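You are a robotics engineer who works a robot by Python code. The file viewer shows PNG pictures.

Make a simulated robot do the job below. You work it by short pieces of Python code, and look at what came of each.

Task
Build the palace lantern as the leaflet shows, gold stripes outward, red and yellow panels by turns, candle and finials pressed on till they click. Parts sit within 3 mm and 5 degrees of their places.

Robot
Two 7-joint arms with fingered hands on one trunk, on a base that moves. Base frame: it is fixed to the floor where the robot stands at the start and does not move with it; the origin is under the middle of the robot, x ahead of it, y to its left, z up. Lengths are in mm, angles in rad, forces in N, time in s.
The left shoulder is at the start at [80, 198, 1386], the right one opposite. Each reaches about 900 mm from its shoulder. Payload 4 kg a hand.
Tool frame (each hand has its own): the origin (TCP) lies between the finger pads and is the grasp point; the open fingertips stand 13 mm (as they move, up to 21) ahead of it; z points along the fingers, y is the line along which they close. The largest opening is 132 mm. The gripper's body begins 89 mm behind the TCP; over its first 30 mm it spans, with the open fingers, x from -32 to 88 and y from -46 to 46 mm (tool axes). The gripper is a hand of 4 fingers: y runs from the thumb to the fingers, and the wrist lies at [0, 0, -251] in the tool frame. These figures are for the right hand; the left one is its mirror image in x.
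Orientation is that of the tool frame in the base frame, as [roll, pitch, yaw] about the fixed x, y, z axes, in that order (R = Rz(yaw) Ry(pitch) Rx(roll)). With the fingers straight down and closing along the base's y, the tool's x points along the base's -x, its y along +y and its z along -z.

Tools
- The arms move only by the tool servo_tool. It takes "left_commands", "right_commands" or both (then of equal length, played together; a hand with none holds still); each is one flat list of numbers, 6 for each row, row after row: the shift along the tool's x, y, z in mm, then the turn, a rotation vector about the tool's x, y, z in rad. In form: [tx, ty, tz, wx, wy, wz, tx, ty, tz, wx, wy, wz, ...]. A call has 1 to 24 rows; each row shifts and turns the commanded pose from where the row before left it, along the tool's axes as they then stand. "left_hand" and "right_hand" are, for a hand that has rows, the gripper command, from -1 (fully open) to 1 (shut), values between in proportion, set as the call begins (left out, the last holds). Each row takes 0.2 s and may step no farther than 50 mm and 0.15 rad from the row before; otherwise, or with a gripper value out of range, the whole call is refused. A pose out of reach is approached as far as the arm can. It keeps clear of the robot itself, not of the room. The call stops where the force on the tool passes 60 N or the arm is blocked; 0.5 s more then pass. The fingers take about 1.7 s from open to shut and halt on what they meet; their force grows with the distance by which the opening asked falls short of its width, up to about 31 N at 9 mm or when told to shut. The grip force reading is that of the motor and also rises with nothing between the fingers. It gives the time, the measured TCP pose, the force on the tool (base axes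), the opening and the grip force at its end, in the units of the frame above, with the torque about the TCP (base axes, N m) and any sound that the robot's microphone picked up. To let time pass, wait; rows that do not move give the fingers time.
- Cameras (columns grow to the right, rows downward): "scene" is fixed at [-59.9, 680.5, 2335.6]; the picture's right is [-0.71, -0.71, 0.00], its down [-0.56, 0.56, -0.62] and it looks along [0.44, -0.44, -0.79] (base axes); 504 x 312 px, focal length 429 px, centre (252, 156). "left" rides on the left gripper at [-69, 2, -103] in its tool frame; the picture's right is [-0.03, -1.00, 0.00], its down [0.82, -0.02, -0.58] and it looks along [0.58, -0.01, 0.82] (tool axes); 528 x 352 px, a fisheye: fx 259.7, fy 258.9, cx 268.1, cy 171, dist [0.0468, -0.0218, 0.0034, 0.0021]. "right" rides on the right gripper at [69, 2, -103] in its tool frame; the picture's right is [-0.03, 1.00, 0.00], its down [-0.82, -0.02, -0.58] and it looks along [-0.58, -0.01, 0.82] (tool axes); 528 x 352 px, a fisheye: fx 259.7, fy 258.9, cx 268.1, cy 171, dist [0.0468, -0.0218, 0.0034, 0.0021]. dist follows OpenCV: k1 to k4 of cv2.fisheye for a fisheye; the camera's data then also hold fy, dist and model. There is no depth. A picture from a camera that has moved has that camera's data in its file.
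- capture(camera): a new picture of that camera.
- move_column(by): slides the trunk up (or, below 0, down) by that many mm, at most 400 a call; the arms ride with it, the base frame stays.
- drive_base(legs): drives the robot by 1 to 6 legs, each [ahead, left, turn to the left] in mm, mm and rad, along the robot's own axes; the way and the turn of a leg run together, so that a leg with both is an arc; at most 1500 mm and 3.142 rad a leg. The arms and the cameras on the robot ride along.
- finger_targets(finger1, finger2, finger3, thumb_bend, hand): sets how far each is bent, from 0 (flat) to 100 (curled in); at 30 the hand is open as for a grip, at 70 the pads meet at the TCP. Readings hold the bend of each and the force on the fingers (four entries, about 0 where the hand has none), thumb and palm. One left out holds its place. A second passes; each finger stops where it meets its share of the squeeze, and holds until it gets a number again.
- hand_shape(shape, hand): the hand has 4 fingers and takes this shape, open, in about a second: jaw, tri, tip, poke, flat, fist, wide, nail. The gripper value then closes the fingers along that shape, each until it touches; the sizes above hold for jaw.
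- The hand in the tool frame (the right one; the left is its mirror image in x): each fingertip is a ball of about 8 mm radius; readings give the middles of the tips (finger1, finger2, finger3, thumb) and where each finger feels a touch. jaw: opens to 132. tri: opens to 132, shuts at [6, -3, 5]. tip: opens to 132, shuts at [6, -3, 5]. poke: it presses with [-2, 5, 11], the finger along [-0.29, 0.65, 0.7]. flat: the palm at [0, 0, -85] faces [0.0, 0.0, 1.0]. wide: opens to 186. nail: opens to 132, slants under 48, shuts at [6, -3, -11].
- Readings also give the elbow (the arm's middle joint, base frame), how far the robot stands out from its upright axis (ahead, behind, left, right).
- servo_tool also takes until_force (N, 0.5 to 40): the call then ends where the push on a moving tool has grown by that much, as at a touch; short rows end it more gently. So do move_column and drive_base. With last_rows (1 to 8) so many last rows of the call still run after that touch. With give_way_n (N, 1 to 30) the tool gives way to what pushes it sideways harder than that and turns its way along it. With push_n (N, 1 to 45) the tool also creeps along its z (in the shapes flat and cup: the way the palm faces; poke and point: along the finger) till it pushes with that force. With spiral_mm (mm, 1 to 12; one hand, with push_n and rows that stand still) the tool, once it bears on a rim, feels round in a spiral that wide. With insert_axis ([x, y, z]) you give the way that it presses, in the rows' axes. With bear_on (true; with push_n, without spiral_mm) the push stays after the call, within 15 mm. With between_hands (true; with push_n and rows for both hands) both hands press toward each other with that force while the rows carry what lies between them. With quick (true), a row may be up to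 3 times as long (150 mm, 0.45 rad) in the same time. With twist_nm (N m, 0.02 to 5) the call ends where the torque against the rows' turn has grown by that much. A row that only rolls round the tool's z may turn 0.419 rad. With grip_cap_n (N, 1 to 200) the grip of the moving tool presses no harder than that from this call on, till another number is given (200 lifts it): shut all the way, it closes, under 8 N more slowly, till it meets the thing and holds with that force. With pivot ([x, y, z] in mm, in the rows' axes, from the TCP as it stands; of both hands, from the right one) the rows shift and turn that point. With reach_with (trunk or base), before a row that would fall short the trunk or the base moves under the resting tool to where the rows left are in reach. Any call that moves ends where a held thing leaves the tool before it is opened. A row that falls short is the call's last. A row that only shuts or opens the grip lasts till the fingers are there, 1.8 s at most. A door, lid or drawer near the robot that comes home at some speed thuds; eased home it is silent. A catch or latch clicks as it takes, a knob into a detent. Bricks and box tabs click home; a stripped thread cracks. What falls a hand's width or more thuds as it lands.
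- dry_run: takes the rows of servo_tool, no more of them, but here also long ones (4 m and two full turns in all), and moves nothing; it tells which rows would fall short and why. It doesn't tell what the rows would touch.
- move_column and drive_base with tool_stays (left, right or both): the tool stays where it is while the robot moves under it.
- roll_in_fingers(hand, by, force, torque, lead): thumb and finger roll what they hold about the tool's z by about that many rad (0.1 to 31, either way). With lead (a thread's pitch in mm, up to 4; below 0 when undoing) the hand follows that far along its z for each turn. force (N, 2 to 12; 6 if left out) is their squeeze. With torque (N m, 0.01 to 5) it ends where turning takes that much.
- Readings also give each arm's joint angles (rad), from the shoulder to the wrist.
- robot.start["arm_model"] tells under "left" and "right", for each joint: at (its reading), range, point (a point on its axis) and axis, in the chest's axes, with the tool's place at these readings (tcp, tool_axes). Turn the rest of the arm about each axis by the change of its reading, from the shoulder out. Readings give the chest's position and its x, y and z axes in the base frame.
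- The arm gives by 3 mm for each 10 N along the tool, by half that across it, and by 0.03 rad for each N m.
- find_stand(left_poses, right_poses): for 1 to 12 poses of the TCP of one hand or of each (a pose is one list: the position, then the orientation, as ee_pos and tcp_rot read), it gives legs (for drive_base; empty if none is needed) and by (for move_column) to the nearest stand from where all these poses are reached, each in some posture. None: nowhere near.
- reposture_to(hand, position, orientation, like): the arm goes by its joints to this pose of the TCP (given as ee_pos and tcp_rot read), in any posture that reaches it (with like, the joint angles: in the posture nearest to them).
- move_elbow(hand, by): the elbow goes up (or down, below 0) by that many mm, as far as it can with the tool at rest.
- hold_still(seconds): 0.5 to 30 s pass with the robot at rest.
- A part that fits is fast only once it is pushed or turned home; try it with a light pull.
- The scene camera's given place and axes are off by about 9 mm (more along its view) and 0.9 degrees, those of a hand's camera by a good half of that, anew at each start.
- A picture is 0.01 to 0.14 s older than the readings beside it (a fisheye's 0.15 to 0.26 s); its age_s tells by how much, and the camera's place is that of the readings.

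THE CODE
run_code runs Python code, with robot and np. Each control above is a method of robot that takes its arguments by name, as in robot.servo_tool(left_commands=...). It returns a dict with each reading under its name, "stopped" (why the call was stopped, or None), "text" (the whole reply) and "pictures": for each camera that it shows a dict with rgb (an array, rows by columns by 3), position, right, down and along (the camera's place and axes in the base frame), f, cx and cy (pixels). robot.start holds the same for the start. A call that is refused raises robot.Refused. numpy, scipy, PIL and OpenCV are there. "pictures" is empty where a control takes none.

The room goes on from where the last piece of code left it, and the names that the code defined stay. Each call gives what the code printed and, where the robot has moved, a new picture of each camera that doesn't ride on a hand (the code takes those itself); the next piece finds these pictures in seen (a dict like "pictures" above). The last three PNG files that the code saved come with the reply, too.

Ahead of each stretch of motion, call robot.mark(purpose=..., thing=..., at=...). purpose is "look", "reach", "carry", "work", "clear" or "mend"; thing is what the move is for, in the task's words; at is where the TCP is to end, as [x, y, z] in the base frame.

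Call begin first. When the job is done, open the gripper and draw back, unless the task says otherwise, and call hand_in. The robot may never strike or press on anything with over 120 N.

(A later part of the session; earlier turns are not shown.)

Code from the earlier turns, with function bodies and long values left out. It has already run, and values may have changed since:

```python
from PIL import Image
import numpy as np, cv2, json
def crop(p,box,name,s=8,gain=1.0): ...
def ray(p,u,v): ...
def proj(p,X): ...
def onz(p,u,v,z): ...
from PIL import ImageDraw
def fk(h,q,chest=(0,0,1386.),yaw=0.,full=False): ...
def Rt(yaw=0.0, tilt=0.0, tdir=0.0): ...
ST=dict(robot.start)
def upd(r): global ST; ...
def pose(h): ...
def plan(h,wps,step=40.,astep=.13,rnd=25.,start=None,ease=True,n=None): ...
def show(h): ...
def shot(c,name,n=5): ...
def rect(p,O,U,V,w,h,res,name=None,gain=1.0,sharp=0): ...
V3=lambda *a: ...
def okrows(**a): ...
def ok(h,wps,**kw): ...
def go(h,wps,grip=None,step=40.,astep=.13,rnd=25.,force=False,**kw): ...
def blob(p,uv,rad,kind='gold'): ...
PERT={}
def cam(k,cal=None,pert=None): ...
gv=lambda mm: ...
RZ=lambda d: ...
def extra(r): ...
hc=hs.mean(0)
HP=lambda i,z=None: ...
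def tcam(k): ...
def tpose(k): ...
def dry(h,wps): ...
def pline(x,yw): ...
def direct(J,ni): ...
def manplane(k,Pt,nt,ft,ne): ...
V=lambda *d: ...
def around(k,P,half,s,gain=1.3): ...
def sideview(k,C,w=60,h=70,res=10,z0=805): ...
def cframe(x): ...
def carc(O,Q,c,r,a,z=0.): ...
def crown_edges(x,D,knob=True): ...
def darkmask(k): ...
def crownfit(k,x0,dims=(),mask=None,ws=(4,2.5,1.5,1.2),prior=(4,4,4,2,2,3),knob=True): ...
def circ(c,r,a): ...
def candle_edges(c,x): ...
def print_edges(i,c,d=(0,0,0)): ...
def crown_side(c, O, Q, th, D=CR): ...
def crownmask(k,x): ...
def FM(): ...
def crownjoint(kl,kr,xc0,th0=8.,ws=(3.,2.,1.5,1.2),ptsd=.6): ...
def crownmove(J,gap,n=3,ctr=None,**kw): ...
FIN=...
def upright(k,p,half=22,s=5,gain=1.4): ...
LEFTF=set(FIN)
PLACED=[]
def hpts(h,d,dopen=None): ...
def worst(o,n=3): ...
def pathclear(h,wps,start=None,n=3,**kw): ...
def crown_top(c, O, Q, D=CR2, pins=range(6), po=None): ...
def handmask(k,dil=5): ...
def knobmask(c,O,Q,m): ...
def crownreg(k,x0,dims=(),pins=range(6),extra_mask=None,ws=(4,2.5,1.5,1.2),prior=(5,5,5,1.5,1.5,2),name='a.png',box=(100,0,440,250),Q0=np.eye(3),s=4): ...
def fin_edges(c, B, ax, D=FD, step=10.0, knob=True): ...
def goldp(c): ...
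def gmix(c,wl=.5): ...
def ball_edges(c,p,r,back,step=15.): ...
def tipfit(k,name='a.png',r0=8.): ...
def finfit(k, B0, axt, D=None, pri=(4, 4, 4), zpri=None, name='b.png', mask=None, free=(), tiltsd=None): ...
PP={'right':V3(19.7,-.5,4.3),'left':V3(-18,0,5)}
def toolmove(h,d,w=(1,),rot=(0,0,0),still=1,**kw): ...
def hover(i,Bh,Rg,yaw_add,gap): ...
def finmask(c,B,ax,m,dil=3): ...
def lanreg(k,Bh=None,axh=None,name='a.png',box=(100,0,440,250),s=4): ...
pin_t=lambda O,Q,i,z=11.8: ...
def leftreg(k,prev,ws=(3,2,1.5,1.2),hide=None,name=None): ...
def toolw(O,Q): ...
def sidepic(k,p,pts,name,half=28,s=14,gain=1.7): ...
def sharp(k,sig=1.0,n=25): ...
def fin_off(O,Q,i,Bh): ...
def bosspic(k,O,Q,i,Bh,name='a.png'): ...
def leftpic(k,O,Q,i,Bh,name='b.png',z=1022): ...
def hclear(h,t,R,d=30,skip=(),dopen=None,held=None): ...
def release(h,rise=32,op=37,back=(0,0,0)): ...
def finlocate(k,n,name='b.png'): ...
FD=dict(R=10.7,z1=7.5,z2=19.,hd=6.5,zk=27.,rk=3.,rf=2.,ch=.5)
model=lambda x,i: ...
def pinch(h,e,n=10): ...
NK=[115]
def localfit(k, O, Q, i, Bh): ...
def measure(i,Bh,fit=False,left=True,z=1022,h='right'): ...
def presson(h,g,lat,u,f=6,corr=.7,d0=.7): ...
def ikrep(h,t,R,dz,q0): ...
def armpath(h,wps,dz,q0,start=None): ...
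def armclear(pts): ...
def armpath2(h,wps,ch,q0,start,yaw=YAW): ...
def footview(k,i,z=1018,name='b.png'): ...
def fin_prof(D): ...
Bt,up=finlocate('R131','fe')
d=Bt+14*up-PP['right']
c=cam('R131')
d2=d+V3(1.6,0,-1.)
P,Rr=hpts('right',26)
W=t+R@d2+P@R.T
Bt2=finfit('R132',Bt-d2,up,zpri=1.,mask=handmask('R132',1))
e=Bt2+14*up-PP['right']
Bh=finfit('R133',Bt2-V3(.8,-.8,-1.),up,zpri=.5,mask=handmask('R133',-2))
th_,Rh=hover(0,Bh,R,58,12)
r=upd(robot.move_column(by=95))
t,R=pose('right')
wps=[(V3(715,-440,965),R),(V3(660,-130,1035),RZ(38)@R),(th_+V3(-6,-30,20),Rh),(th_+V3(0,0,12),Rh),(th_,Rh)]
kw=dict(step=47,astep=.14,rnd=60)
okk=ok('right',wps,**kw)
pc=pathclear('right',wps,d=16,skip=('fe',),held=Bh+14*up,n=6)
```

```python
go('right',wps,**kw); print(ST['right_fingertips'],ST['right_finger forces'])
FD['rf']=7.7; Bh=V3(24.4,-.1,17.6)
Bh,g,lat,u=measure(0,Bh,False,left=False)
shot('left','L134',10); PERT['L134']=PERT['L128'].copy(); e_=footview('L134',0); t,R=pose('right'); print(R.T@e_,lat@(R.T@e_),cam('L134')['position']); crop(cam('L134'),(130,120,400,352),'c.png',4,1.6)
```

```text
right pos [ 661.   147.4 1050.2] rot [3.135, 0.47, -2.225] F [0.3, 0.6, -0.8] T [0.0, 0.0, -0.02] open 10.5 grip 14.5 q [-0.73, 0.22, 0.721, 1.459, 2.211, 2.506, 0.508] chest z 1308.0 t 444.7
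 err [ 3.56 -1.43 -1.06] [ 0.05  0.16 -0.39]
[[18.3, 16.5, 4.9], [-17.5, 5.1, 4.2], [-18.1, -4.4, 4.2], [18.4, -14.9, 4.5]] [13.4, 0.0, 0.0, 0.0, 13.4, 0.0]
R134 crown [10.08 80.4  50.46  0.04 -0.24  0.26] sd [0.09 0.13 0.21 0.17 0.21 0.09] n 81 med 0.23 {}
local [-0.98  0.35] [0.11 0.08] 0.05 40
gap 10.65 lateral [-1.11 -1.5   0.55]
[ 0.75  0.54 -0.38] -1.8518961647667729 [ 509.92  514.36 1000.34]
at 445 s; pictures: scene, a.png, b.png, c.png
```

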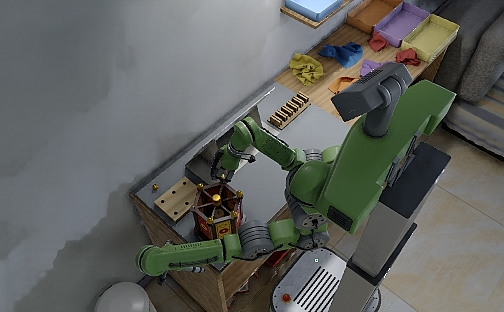

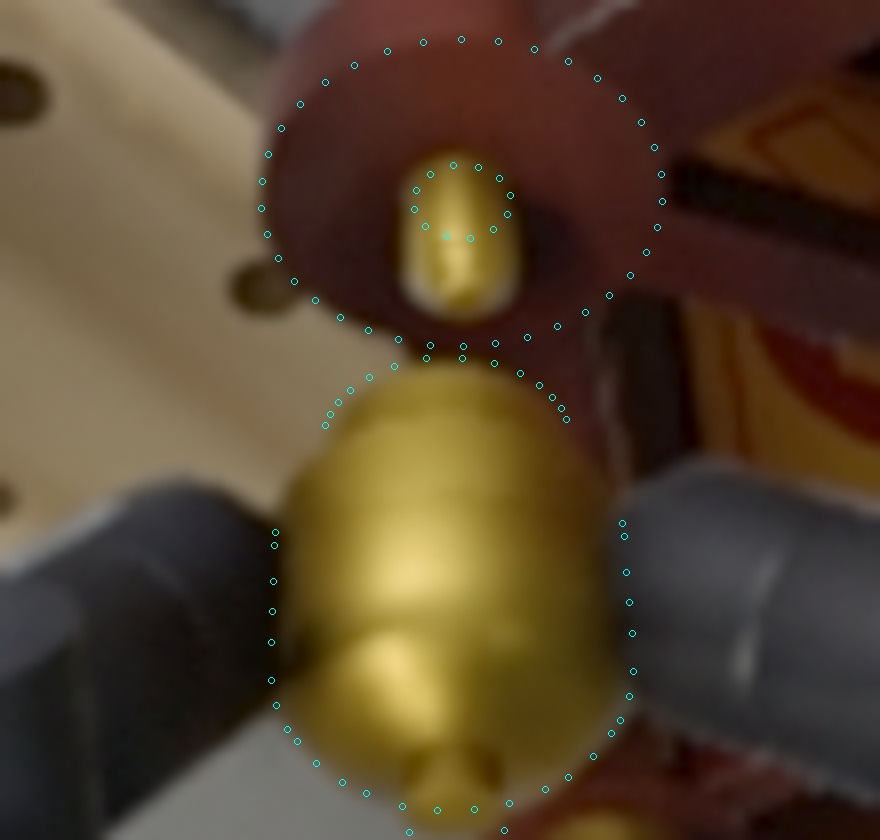

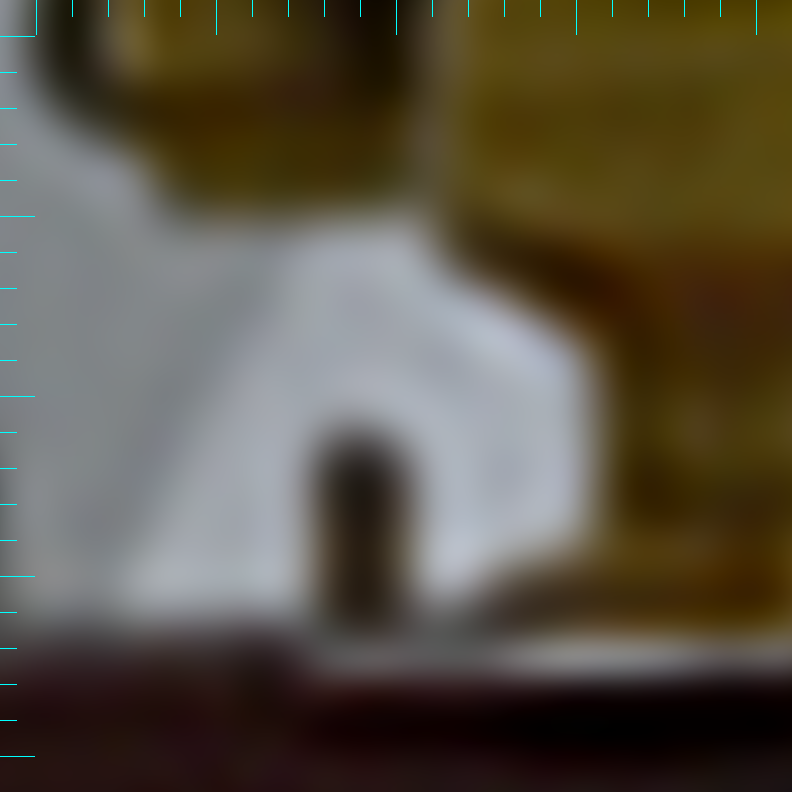

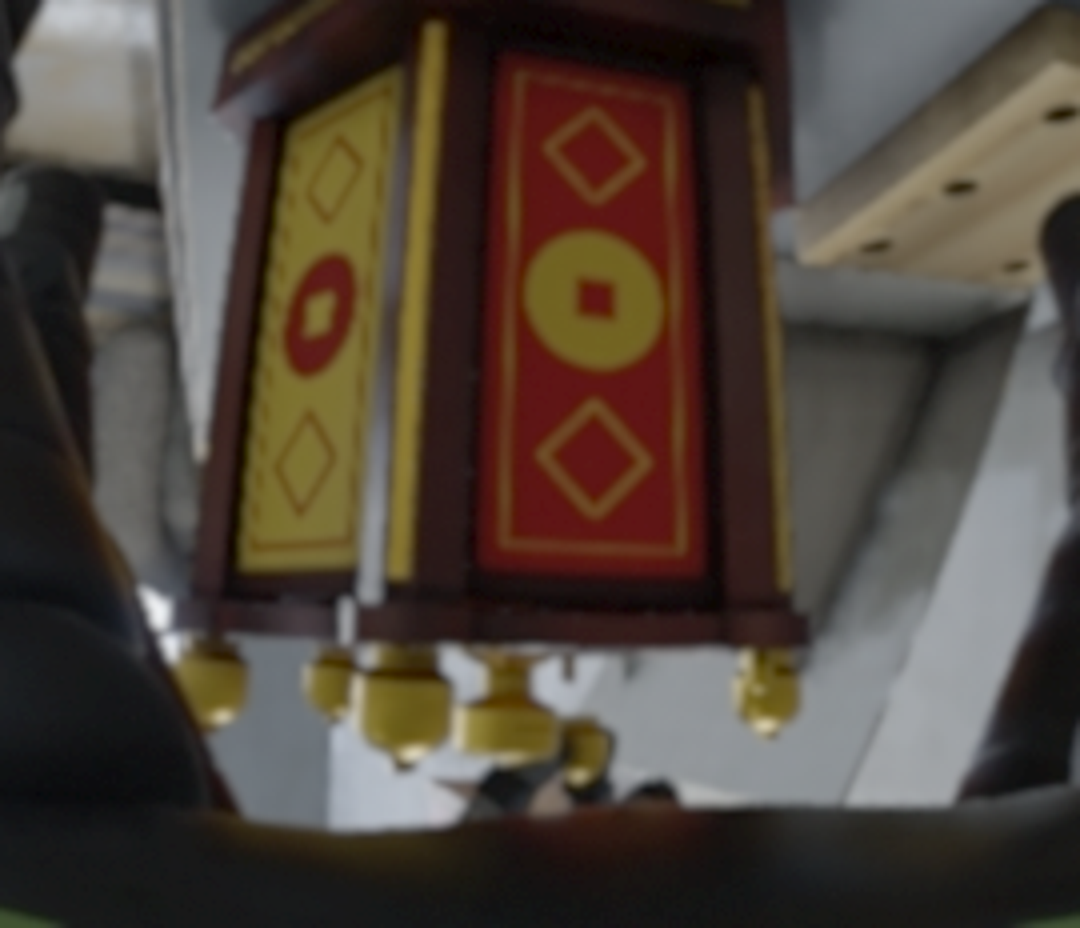

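```python
Bh=V3(23.4,-.1,19.2); O,Q=lanreg('R134',Bh,name=None); O=localfit('R134',O,Q,0,Bh); g,lat,u=fin_off(O,Q,0,Bh)
toolmove('right',-lat*.9-(g-2.5)*u,(2,1))
Bh,g,lat,u=measure(0,Bh,left=False)
shot('left','L135',10); PERT['L135']=PERT['L128'].copy(); footview('L135',0); print(lat@(R.T@e_))
```

```text
R134 crown [10.08 80.4  50.46  0.04 -0.24  0.26] sd [0.09 0.13 0.21 0.17 0.21 0.09] n 81 med 0.23 {}
local [-0.98  0.35] [0.11 0.08] 0.06 42
gap 9.67 lateral [-2.56 -1.49  1.28]
right pos [ 657.7  146.6 1043. ] rot [3.136, 0.467, -2.224] F [-0.2, -0.2, 0.2] T [0.0, 0.0, -0.04] open 10.5 grip 15.4 q [-0.733, 0.202, 0.712, 1.478, 2.22, 2.494, 0.518] chest z 1308.0 t 445.4
R135 crown [ 5.64 79.99 47.25  0.04 -0.21 -0.03] sd [0.12 0.16 0.23 0.18 0.27 0.12] n 65 med 0.28 {}
local [-0.4   0.32] [0.14 0.1 ] 0.08 34
gap 4.6 lateral [-0.56 -0.87  0.28]
-0.9994840526388573
at 445 s; pictures: scene, a.png, b.png
```

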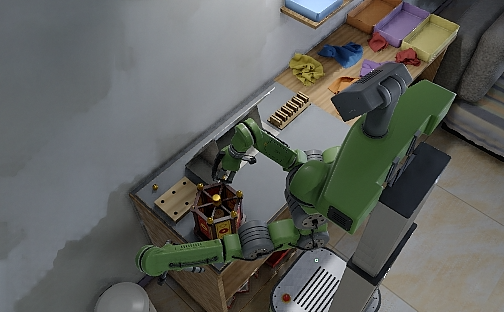

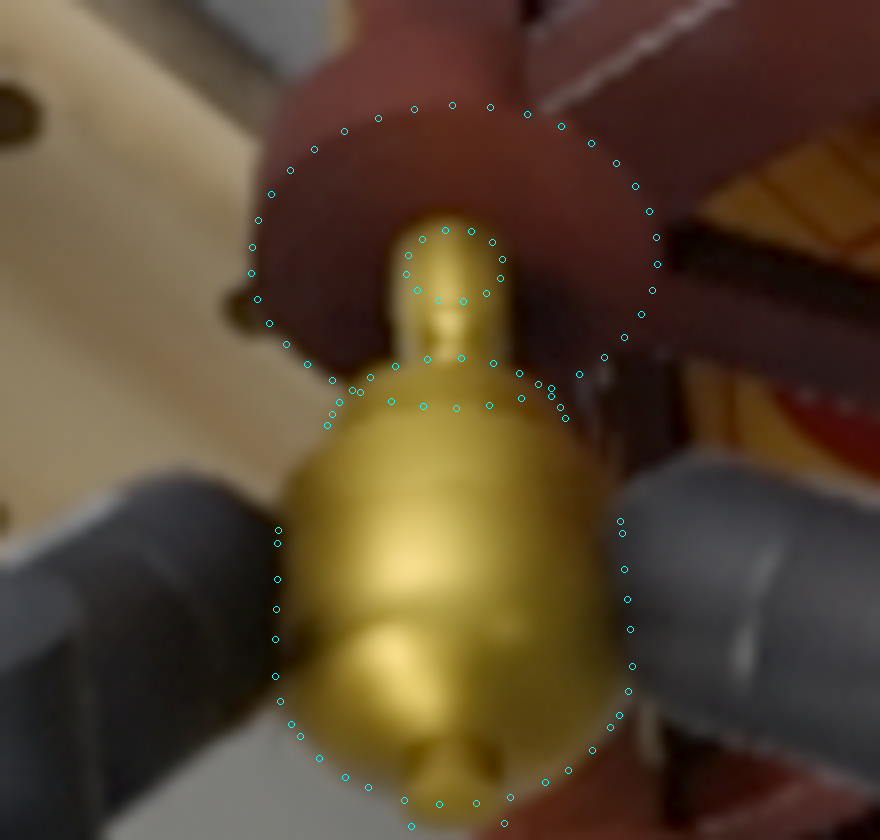

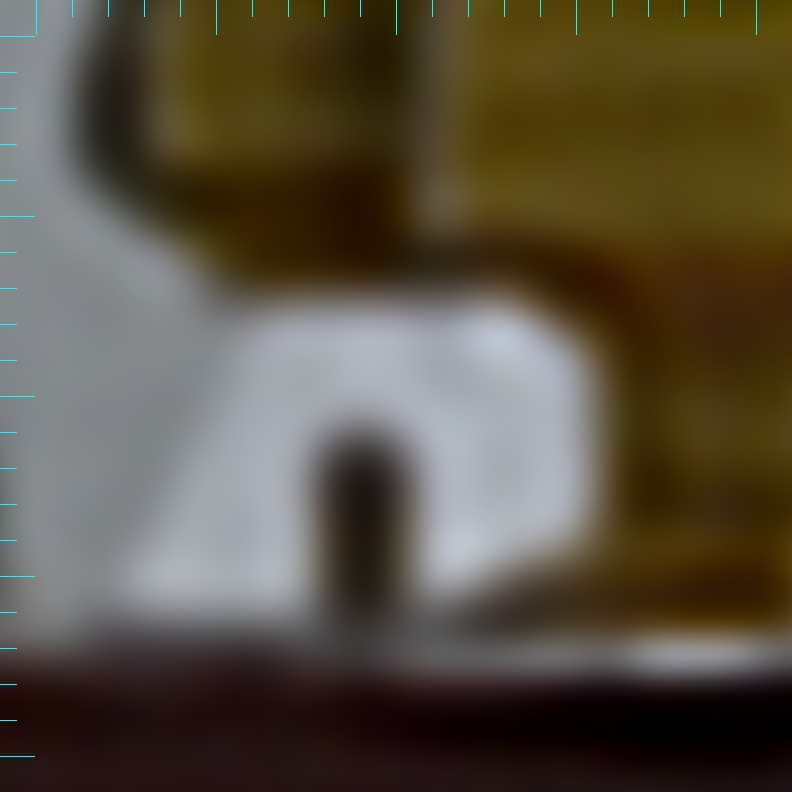

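```python
r=presson('right',g,lat,u,corr=.9)
_=measure(0,Bh,left=False)
shot('left','L136',10); PERT['L136']=PERT['L128'].copy(); footview('L136',0,z=1012)
```

```text
right pos [ 655.7  145.6 1029.1] rot [3.136, 0.469, -2.224] F [0.6, 0.8, 1.7] T [-0.04, -0.03, 0.02] open 10.7 grip 15.3 q [-0.735, 0.187, 0.672, 1.51, 2.257, 2.442, 0.557] chest z 1308.0 t 448.2
stopped in row 11 (right hand): the force on the tool changed by as much as was asked; the commanded pose now lies on the row's line, as far along as the tool got | heard: snap [14.6, 0.0, 0.0, 0.1, 14.9, 0.1]
R136 crown [-3.39 79.36 33.52  0.09  0.03  0.01] sd [0.22 0.19 0.33 0.14 0.19 0.14] n 54 med 0.26 {}
local [-0.19  0.01] [0.1  0.15] 0.05 21
gap -11.7 lateral [ 0.94  0.21 -0.48]
at 448 s; pictures: scene, a.png, b.png
```

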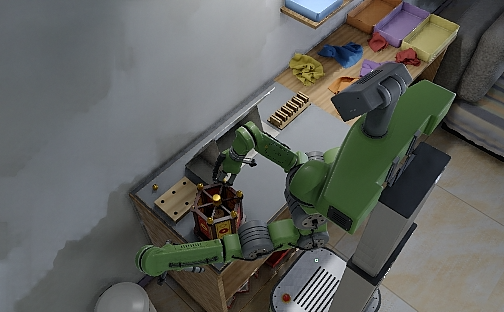

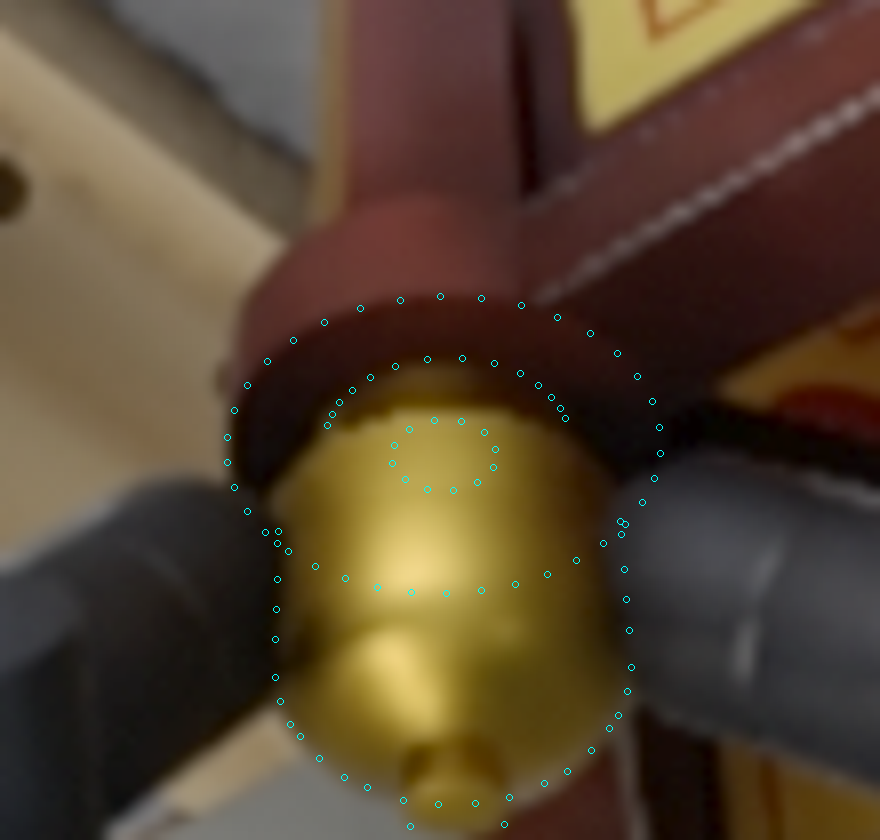

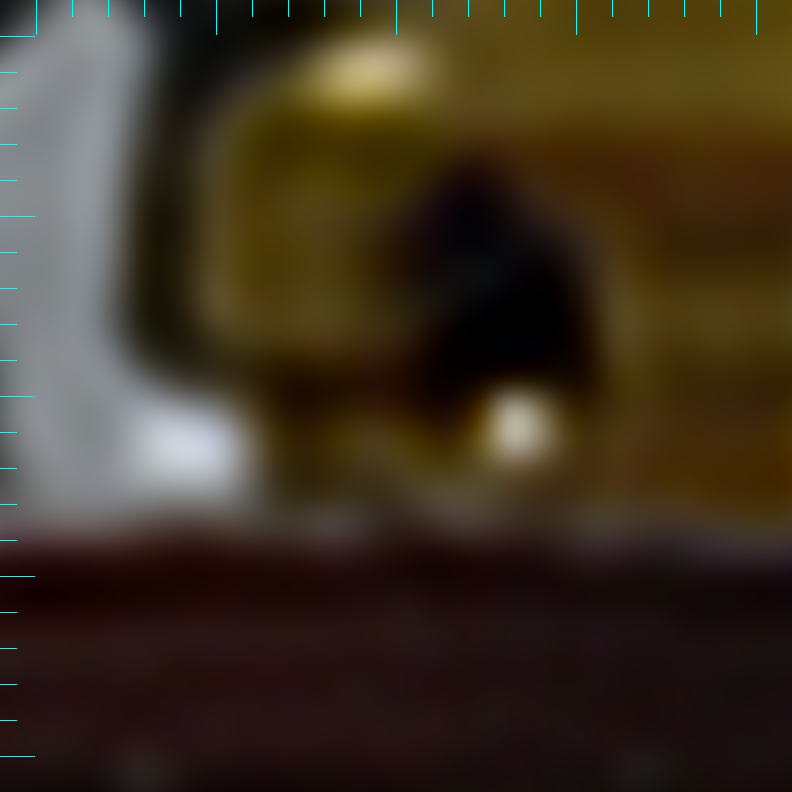

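```python
PLACED.append(0)
def floor(c,z=0,res=.3):
    a=rect(c,V3(1300,1700,z),V3(0,-1,0),V3(-1,0,0),2000,1700,res,gain=1.3); im=Image.fromarray(a); dr=ImageDraw.Draw(im)
    for x_ in range(-200,1300,200): dr.line([(0,(1300-x_)*res),(600,(1300-x_)*res)],fill=(0,200,200)); dr.text((2,(1300-x_)*res+1),str(x_),fill=(255,255,0))
    for y_ in range(-200,1700,200): dr.line([((1700-y_)*res,0),((1700-y_)*res,510)],fill=(0,200,200)); dr.text(((1700-y_)*res+2,2),str(y_),fill=(255,255,0))
    return np.array(im)
ims=[floor(seen['scene']),floor(cam('R101')),floor(cam('R130')),floor(cam('L2'))]
Image.fromarray(np.concatenate([np.concatenate(ims[:2],1),np.concatenate(ims[2:],1)],0)).save('a.png')
crop(cam('R130'),(0,0,528,352),'b.png',2,1.3); crop(cam('R136'),(0,0,528,352),'c.png',2,1.3)
```

```text
at 448 s; pictures: a.png, b.png, c.png
```

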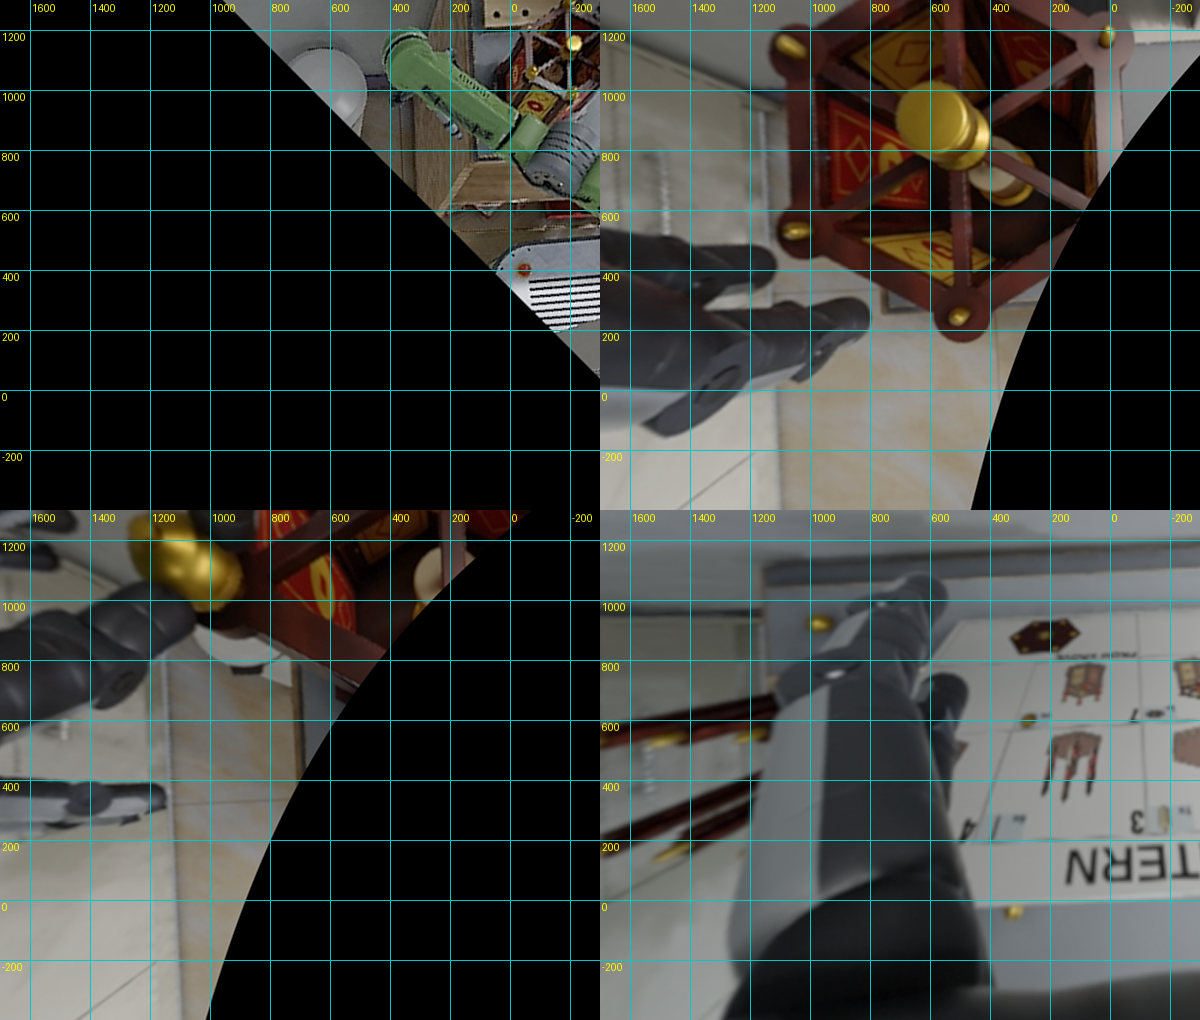

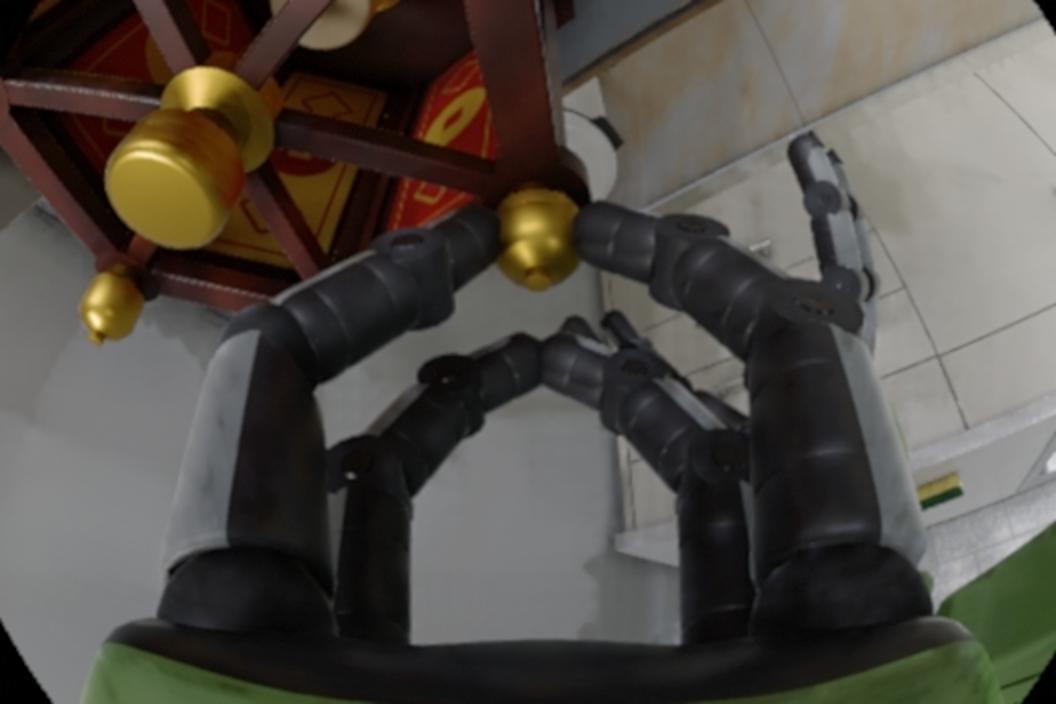

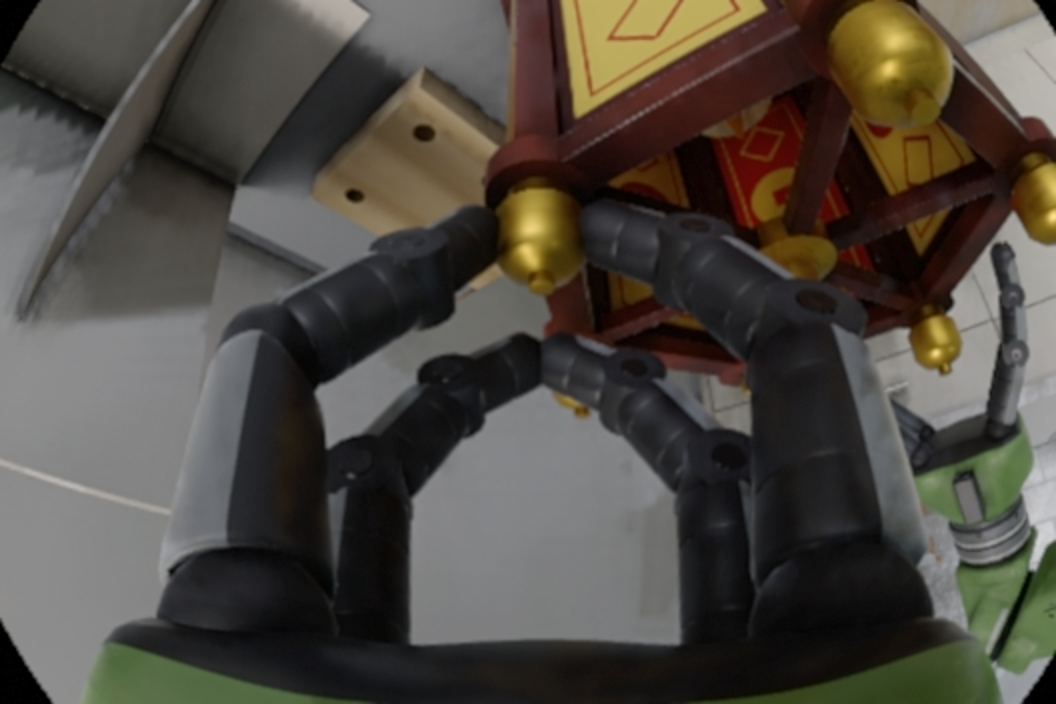

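```python
show('right'); print(ST['right_finger forces'],PLACED,LEFTF)
if ST['right_opening']<20: release('right',36)
b0=np.array(ST['robot x, y, heading']); LEG=[14.,300.,-.08]; hm=b0[2]+LEG[2]/2
b1=np.r_[b0[:2]+(RZ(np.degrees(hm))@V3(LEG[0],LEG[1],0))[:2],b0[2]+LEG[2]]; print(b0,b1)
Rb=RZ(np.degrees(b0[2]-b1[2]))
tonow=lambda p,R:(V3(b0[0],b0[1],0)+Rb@(p-V3(b1[0],b1[1],0)),Rb@R)   # a pose after the drive, as the arm must take it now
GPL=V3(-18,0,5)
for tl in(22,25,28):
  for yw in(-8,-14):
    Rg=Rt(180+yw,tl,yw); tg=FIN['fd']-Rg@GPL; R2=Rt(180-22,tl,-22); t2=HP(4,1055)-R2@GPL
    W=[tonow(V3(720,480,930),Rt(140,tl,-40)),tonow(tg-46*Rg[:,2],Rg),tonow(tg+V3(6,0,-5),Rg),tonow(tg+V3(-20,10,70),Rg),tonow(V3(750,340,1065),R2),tonow(t2,R2)]
    print(tl,yw,worst({k:v for k,v in hclear('left',tg,Rg,26,skip=('fd',)).items() if k!='counter'},2),dry('left',W)[:170])
t,R=pose('right')
for p,Ro in((V3(600,-20,1000),Rt(80,27,80)),(V3(600,-20,970),Rt(80,27,80)),(V3(640,0,990),Rt(85,27,85)),(V3(580,0,980),Rt(70,27,70))):
    w=tonow(p,Ro); print(p,w[0].round(),dry('right',[(t+V3(-4,-60,5),R),w])[:170])
```

```text
right pos [ 655.7  145.6 1029.1] rot [3.136, 0.469, -2.224] F [0.6, 0.8, 1.7] T [-0.04, -0.03, 0.02] open 10.7 grip 15.3 q [-0.735, 0.187, 0.672, 1.51, 2.257, 2.442, 0.557] chest z 1308.0 t 448.2
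[14.6, 0.0, 0.0, 0.1, 14.9, 0.1] [5, 2, 1, 3, 0] {'fd'}
right pos [ 655.   145.8 1063.1] rot [3.136, 0.469, -2.224] F [0.0, 1.8, 0.2] T [0.01, 0.01, 0.02] open 36.3 grip 0.0 q [-0.737, 0.204, 0.782, 1.447, 2.154, 2.576, 0.459] chest z 1308.0 t 450.4
[[17.8, 26.8, 6.3], [-17.9, 26.5, 4.9], [-18.5, -26.4, 5.2], [17.6, -27.5, 4.2]] [0.0, 0.0, 0.0, 0.0, 0.0, 0.1]
[197.5  -65.2    0.08] [199.49 235.12   0.  ]
22 -8 [('wall', 30), ('rack', 33)] left hand would fall short: row 2, 3, 4, 5, 6 (row 2: the arm would meet the other arm; short by 241.0 mm and 0.454 rad; no clear posture reaches the last pose from here;
22 -14 [('wall', 28), ('rack', 29)] left hand would fall short: row 2, 3, 4, 5, 6 (row 2: the arm would meet the other arm; short by 239.0 mm and 0.367 rad; no clear posture reaches the last pose from here;
25 -8 [('wall', 30), ('rack', 31)] left hand would fall short: row 2, 3, 4, 5, 6 (row 2: the arm would meet the other arm; short by 230.0 mm and 0.436 rad; no clear posture reaches the last pose from here;
25 -14 [('rack', 28), ('wall', 29)] left hand would fall short: row 2, 3, 4, 5, 6 (row 2: the arm would meet the other arm; short by 229.0 mm and 0.349 rad; no clear posture reaches the last pose from here;
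28 -8 [('rack', 30), ('wall', 31)] left hand would fall short: row 2, 3, 4, 5, 6 (row 2: the arm would meet the other arm; short by 220.0 mm and 0.419 rad; no clear posture reaches the last pose from here;
28 -14 [('rack', 26), ('wall', 29)] left hand would fall short: row 2, 3, 4, 5, 6 (row 2: the arm would meet the other arm; short by 218.0 mm and 0.349 rad; no clear posture reaches the last pose from here;
[ 600.  -20. 1000.] [ 617. -287. 1000.] right hand would fall short: row 2 (row 2: the arm would meet the robot's body; short by 135.0 mm and 0.192 rad; the last pose is in reach with the trunk moved by 50.0 mm
[600. -20. 970.] [ 617. -287.  970.] right hand would fall short: row 2 (row 2: the arm would meet the robot's body; short by 75.0 mm and 0.105 rad; the last pose is in reach with the trunk moved by 50.0 mm;
[640.   0. 990.] [ 655. -264.  990.] right hand would fall short: row 2 (row 2: joint 3, 6 at its end (1 is at the shoulder); short by 22.0 mm and 0.035 rad; the last pose is in reach with the trunk moved by
[580.   0. 980.] [ 596. -269.  980.] right hand would fall short: row 2 (row 2: the arm would meet the robot's body; short by 114.0 mm and 0.105 rad; the last pose is in reach with the trunk moved by 50.0 mm
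at 450 s; pictures: scene
```

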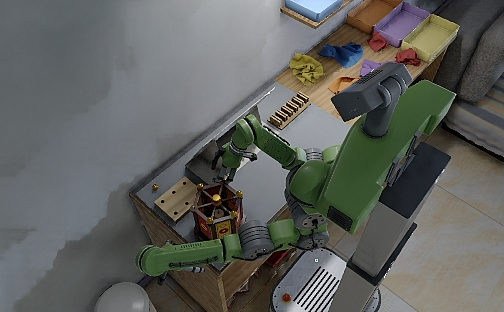

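```python
shot('right','R137'); NK[0]=138; crop(cam('R137'),(100,0,440,250),'a.png',4,1.4)
M37=handmask('R137',2); tc=tcam('R137'); res=[]; t,R=pose('right')
T4=np.array([HP(4,z)+V3(dx,0,0) for z in(1010,1025) for dx in(-9,9)])
for x_ in(600,640,680):
  for y_ in(-30,20):
    for z_ in(940,970,1000,1030):
      for yw,tl in((50,30),(65,25),(65,35),(80,15),(80,25),(95,20),(50,45)):
        p=V3(x_,y_,z_); Ro=Rt(yw,tl,yw); uv=proj(tc,(T4-p)@Ro); u=np.clip(uv.round().astype(int),0,[527,351])
        if (uv[:,1]>300).any() or M37[u[:,1],u[:,0]].any(): continue
        cp=p+Ro@tc['position']; v=HP(4,1016)-cp; S=cp+np.linspace(0,.9,90)[:,None]*v
        occ=min(np.hypot(np.linalg.norm(S[:,:2]-c_[:2],axis=1),np.maximum(S[:,2]-1025,0)).min()-r_ for c_,r_ in[(HP(i),11) for i in(0,1,2,3,5)]+[(hc,14)])
        if occ<7 or cp[2]<1003: continue
        if min(hclear('right',p,Ro,26).values())<40: continue
        w=tonow(p,Ro); q,e,pts,m=ikrep('right',w[0],w[1],0,np.array(ST['right_joint angles']))
        if e<.5 and m>.05: res.append((np.linalg.norm(w[0]-t),x_,y_,z_,yw,tl,round(occ),uv.mean(0).round(),round(m,2)))
res.sort(key=lambda a:a[0]); print(len(res))
for a in res[:14]:
    w=tonow(V3(*a[1:4]),Rt(a[4],a[5],a[4])); print(a[1:],dry('right',[(t+V3(-4,-60,5),R),w])[:60])
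```

```text
1
(600, -30, 970, 65, 25, 9, array([335., 290.]), 0.06) every row is in reach
at 450 s; pictures: scene, a.png
```

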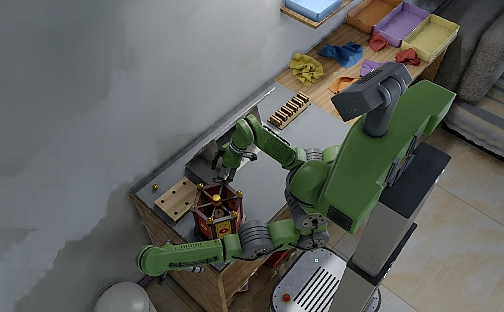

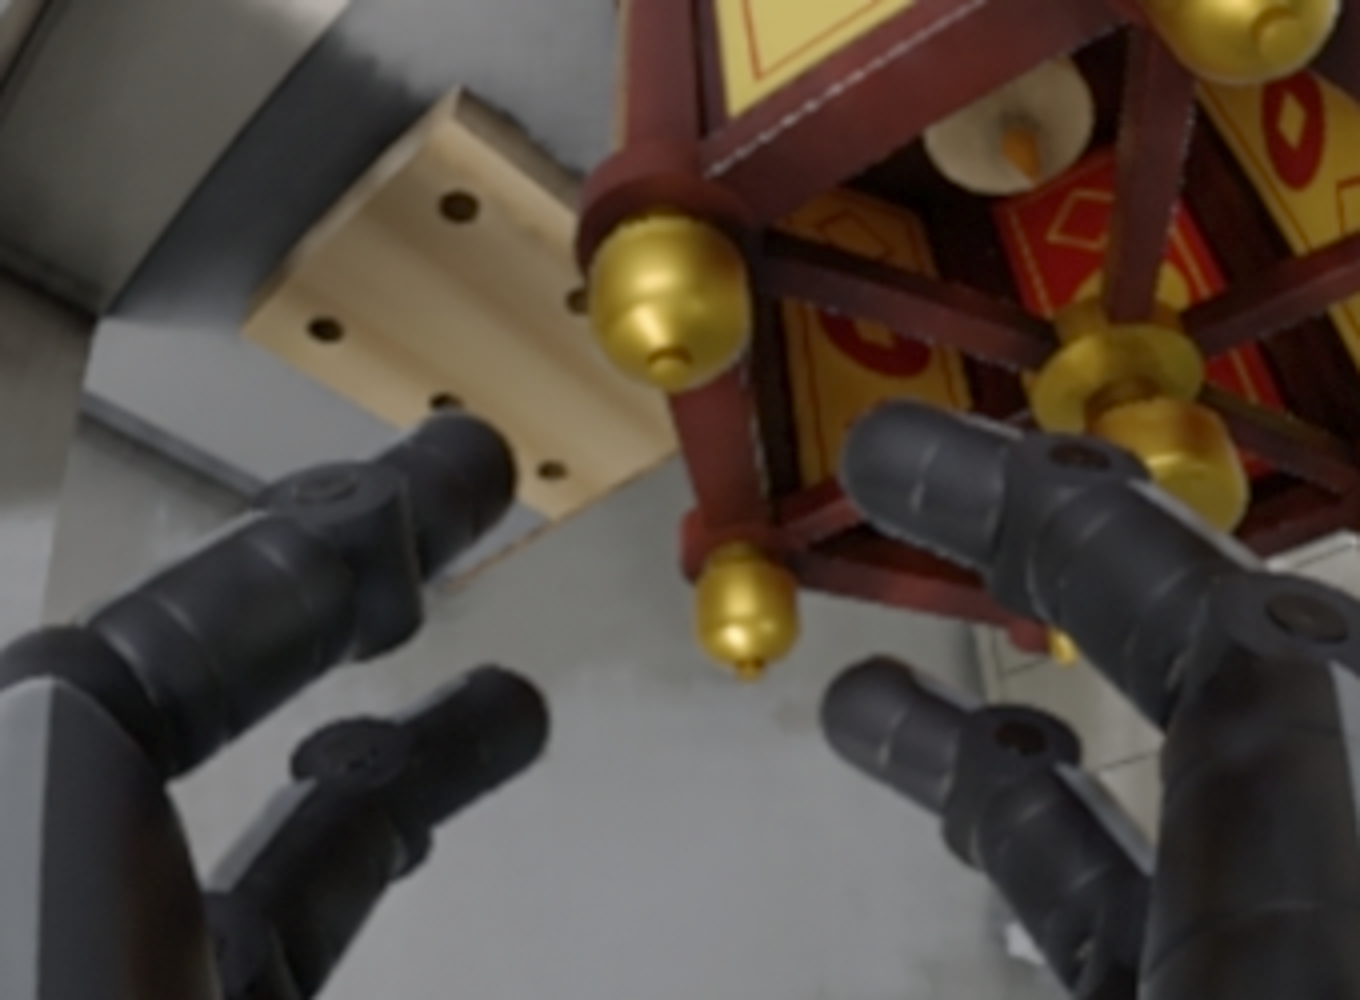

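```python
w=tonow(V3(602,-30,972),Rt(65,25,65)); wps=[(t+V3(-4,-70,6),R),w]
okk=ok('right',wps,rnd=50); pc=pathclear('right',wps,d=74,n=4); print(okk,pc,pathclear('right',wps,d=26,n=3))
if okk and pc[0][1]>=10:
    robot.mark(purpose='clear',thing='finial',at=[float(v) for v in w[0].round()])
    go('right',wps,grip=-1,rnd=50)
    for tl in(22,25,28):
      for yw in(-8,-14):
        Rg=Rt(180+yw,tl,yw); tg=FIN['fd']-Rg@GPL; R2=Rt(180-22,tl,-22); t2=HP(4,1055)-R2@GPL
        W=[tonow(V3(720,480,930),Rt(140,tl,-40)),tonow(tg-46*Rg[:,2],Rg),tonow(tg+V3(6,0,-5),Rg),tonow(tg+V3(-20,10,70),Rg),tonow(V3(750,340,1065),R2),tonow(t2,R2)]
        print(tl,yw,dry('left',W)[:200])
print(ST['stands out'],ST['chest position'])
```

```text
True [('knob', 18), ('p1', 22), ('lantern', 41), ('p0', 50)] [('p0', 21), ('lantern', 41), ('knob', 44)]
right pos [ 624.3 -296.6  972.4] rot [-3.138, 0.44, -1.922] F [0.5, 0.8, -0.6] T [-0.02, -0.05, 0.01] open 131.4 grip 0.0 q [0.548, -0.724, 1.51, 1.274, 2.382, 2.824, -1.14] chest z 1307.8 t 453.5
 err [4.39 0.71 0.4 ] [ 0.13 -0.25  0.21]
22 -8 every row is in reach
22 -14 every row is in reach
25 -8 every row is in reach
25 -14 every row is in reach
28 -8 every row is in reach
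28 -14 every row is in reach
[488.0, 275.0, 625.0, 419.0] [204.1, -62.1, 1307.8]
at 453 s; pictures: scene
```

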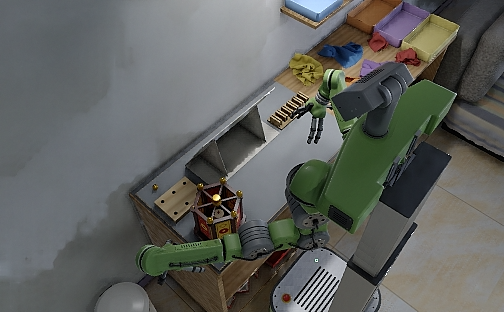

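```python
print(ST['right_elbow'],ST['left_elbow'])
Rg=Rt(168,23,-12); tg=FIN['fd']-Rg@GPL
robot.mark(purpose='reach',thing='finial',at=[float(v) for v in tg.round()])
r=upd(robot.drive_base(legs=[LEG])); extra(r); print(r['stopped'],ST['robot x, y, heading'],ST['chest position']); show('left'); show('right')
shot('right','R138'); shot('left','L138'); NK[0]=139
crop(cam('R138'),(0,0,528,352),'a.png',2,1.3); crop(cam('L138'),(0,0,528,352),'b.png',2,1.5)
```

```text
[327.4, -268.1, 1087.0] [345.7, 266.3, 1149.2]
None [204.3, 231.4, 0.008] [205.6, 235.6, 1307.6]
left pos [584.4 682.9 945.5] rot [3.138, -0.521, -1.326] F [0.0, -0.9, -0.6] T [-0.05, -0.02, -0.01] open 132.1 grip 0.0 q [0.929, -0.113, 1.527, 0.319, 2.347, 2.796, -1.789] chest z 1307.6 t 456.2
right pos [606.6 -29.1 972. ] rot [-3.137, 0.438, -1.995] F [0.1, -0.3, 0.0] T [-0.01, 0.01, -0.01] open 131.4 grip 0.0 q [0.546, -0.724, 1.51, 1.276, 2.379, 2.824, -1.136] chest z 1307.6 t 456.2
at 456 s; pictures: scene, a.png, b.png
```

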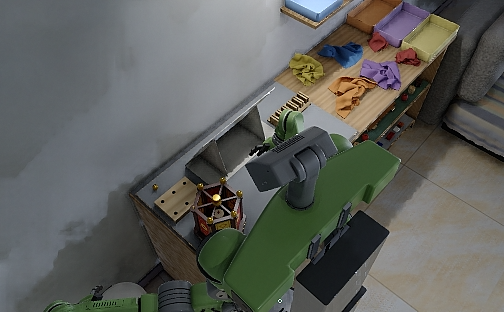

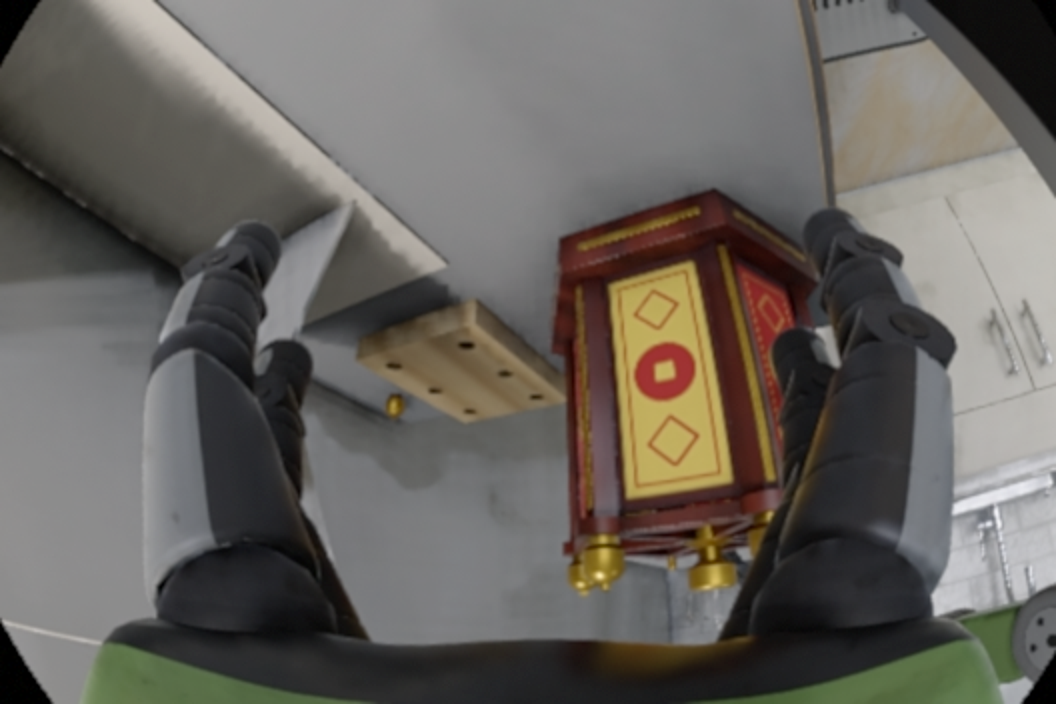

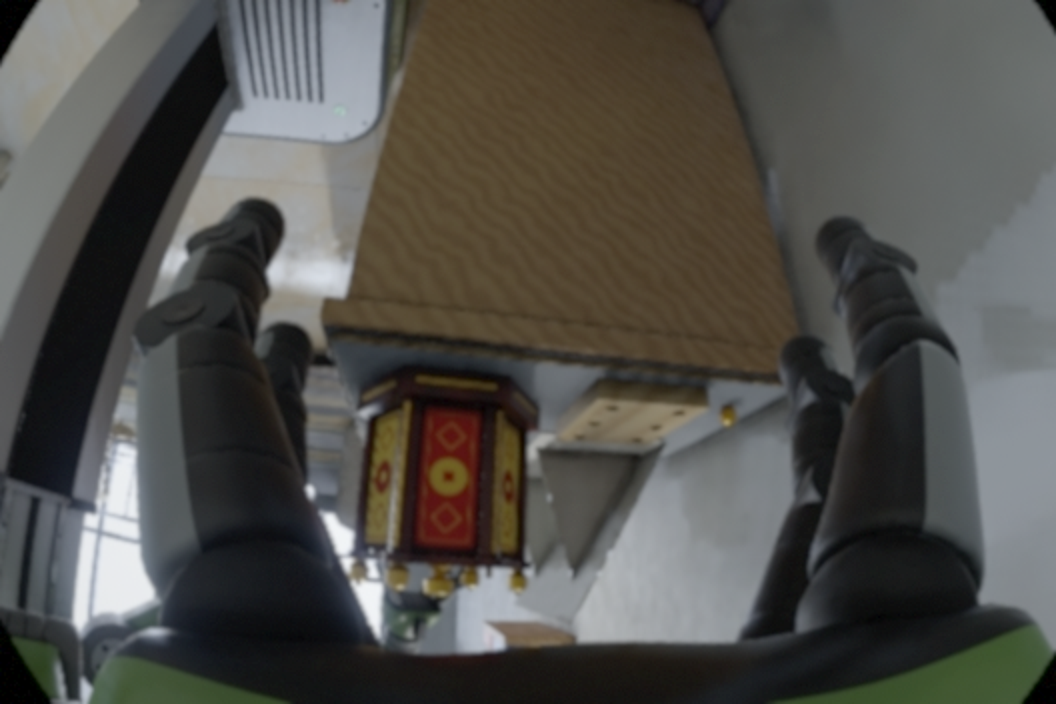

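```python
cl,cr=cam('L138'),cam('R138'); ul=blob(cl,(364,208),8); ur=blob(cr,(197.5,203),8); print(ul,ur)
def tri2(a,ua,b,ub):
    (o1,d1),(o2,d2)=ray(a,*ua),ray(b,*ub); s=np.linalg.lstsq(np.c_[d1,-d2],o2-o1,rcond=None)[0]; return (o1+s[0]*d1+o2+s[1]*d2)/2,np.linalg.norm(o1+s[0]*d1-o2-s[1]*d2)
print('fd',tri2(cl,ul,cr,ur),'knob',tri2(cl,blob(cl,(219,293),7),cr,blob(cr,(356,288),10)))
YAW=ST['robot x, y, heading'][2]; chn=np.array(ST['chest position']); ql=np.array(ST['left_joint angles'])
for tl,yw in((22,-10),(22,-14),(25,-12)):
    Rg=Rt(180+yw,tl,yw); tg=FIN['fd']-Rg@GPL; hv=tg-46*Rg[:,2]; wl=[(V3(830,470,925),Rt(150,tl+2,-30)),(hv+V3(-10,10,20),Rg),(hv,Rg)]
    print(tl,yw,ok('left',wl,rnd=60),pathclear('left',wl,d=26,n=3)); q=armpath2('left',wl+[(tg,Rg)],chn,ql,pose('left'),YAW)
```

```text
(np.float64(363.7375362428726), np.float64(207.92128628932818)) (np.float64(197.0182733280744), np.float64(202.82063657730356))
fd (array([930.72, 279.39, 822.94]), np.float64(0.8424429168704383)) knob (array([ 604.23,  206.68, 1021.  ]), np.float64(1.2445756711257379))
22 -10 True [('fd', 31), ('rack', 39), ('wall', 46)]
  maxerr 0.0 margin 0.07 (end 0.11) arm clear 40 q [-0.25  0.87  0.09  0.52  2.75  1.29  1.28] elbow [ 560.  366. 1132.]
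22 -14 True [('fd', 31), ('rack', 37), ('wall', 44)]
  maxerr 0.0 margin 0.07 (end 0.08) arm clear 43 q [-0.24  0.86  0.1   0.52  2.79  1.29  1.2 ] elbow [ 560.  369. 1132.]
25 -12 True [('fd', 31), ('rack', 36), ('counter', 47)]
  maxerr 0.0 margin 0.06 (end 0.09) arm clear 32 q [-0.24  0.75  0.17  0.6   2.77  1.28  1.24] elbow [ 545.  371. 1113.]
at 456 s; pictures: scene
```

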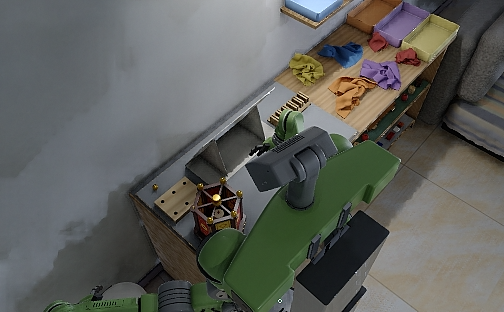

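```python
FIN['fd']=V3(930.5,279.6,824); Rg=Rt(166,22,-14); tg=FIN['fd']-Rg@GPL; hv=tg-46*Rg[:,2]; wl=[(V3(830,470,925),Rt(150,24,-30)),(hv+V3(-10,10,20),Rg),(hv,Rg)]
robot.mark(purpose='reach',thing='finial',at=[float(v) for v in tg.round()])
r=upd(robot.hand_shape(shape='tri',hand='left'))
go('left',wl,grip=gv(37),rnd=60); print(ST['left_elbow'],ST['left_fingertips'])
print('arm clear',armclear(fk('left',np.array(ST['left_joint angles']),np.array(ST['chest position']),YAW,True)[2]))
FD['rf']=2.; shot('left','L139',10); shot('right','R139'); NK[0]=140
xt=tipfit('L139','c.png'); Bt,up=finlocate('L139','fd'); crop(cam('L139'),(0,0,528,352),'a.png',2,1.5)
```

```text
left pos [927.5 277.8 881.2] rot [-3.137, -0.381, -0.244] F [-0.5, -0.5, 0.7] T [-0.02, 0.02, 0.01] open 37.4 grip 0.1 q [-0.243, 0.649, 0.328, 0.731, 2.676, 1.578, 1.093] chest z 1307.5 t 460.7
 err [-0.66 -2.38  3.17] [0.28 0.11 0.12]
[535.7, 368.7, 1111.4] [[-18.3, 26.9, 4.5], [17.8, 26.7, 5.4], [17.4, -25.9, 4.8], [-18.1, -27.4, 5.0]]
arm clear 45.044988613468206
L139 tips dx dy dz dd r skew [-1.32 -0.1  -2.08 -0.77  7.4   0.29] [0.2  0.06 0.36 0.13 0.08 0.05] 0.1845895518763556
L139 foot in tool [-25.57  -3.4   65.05] sd [0.26 0.08 0.74] med 0.09
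world [928.2  282.01 810.07]
at 461 s; pictures: scene, c.png, b.png, a.png
```

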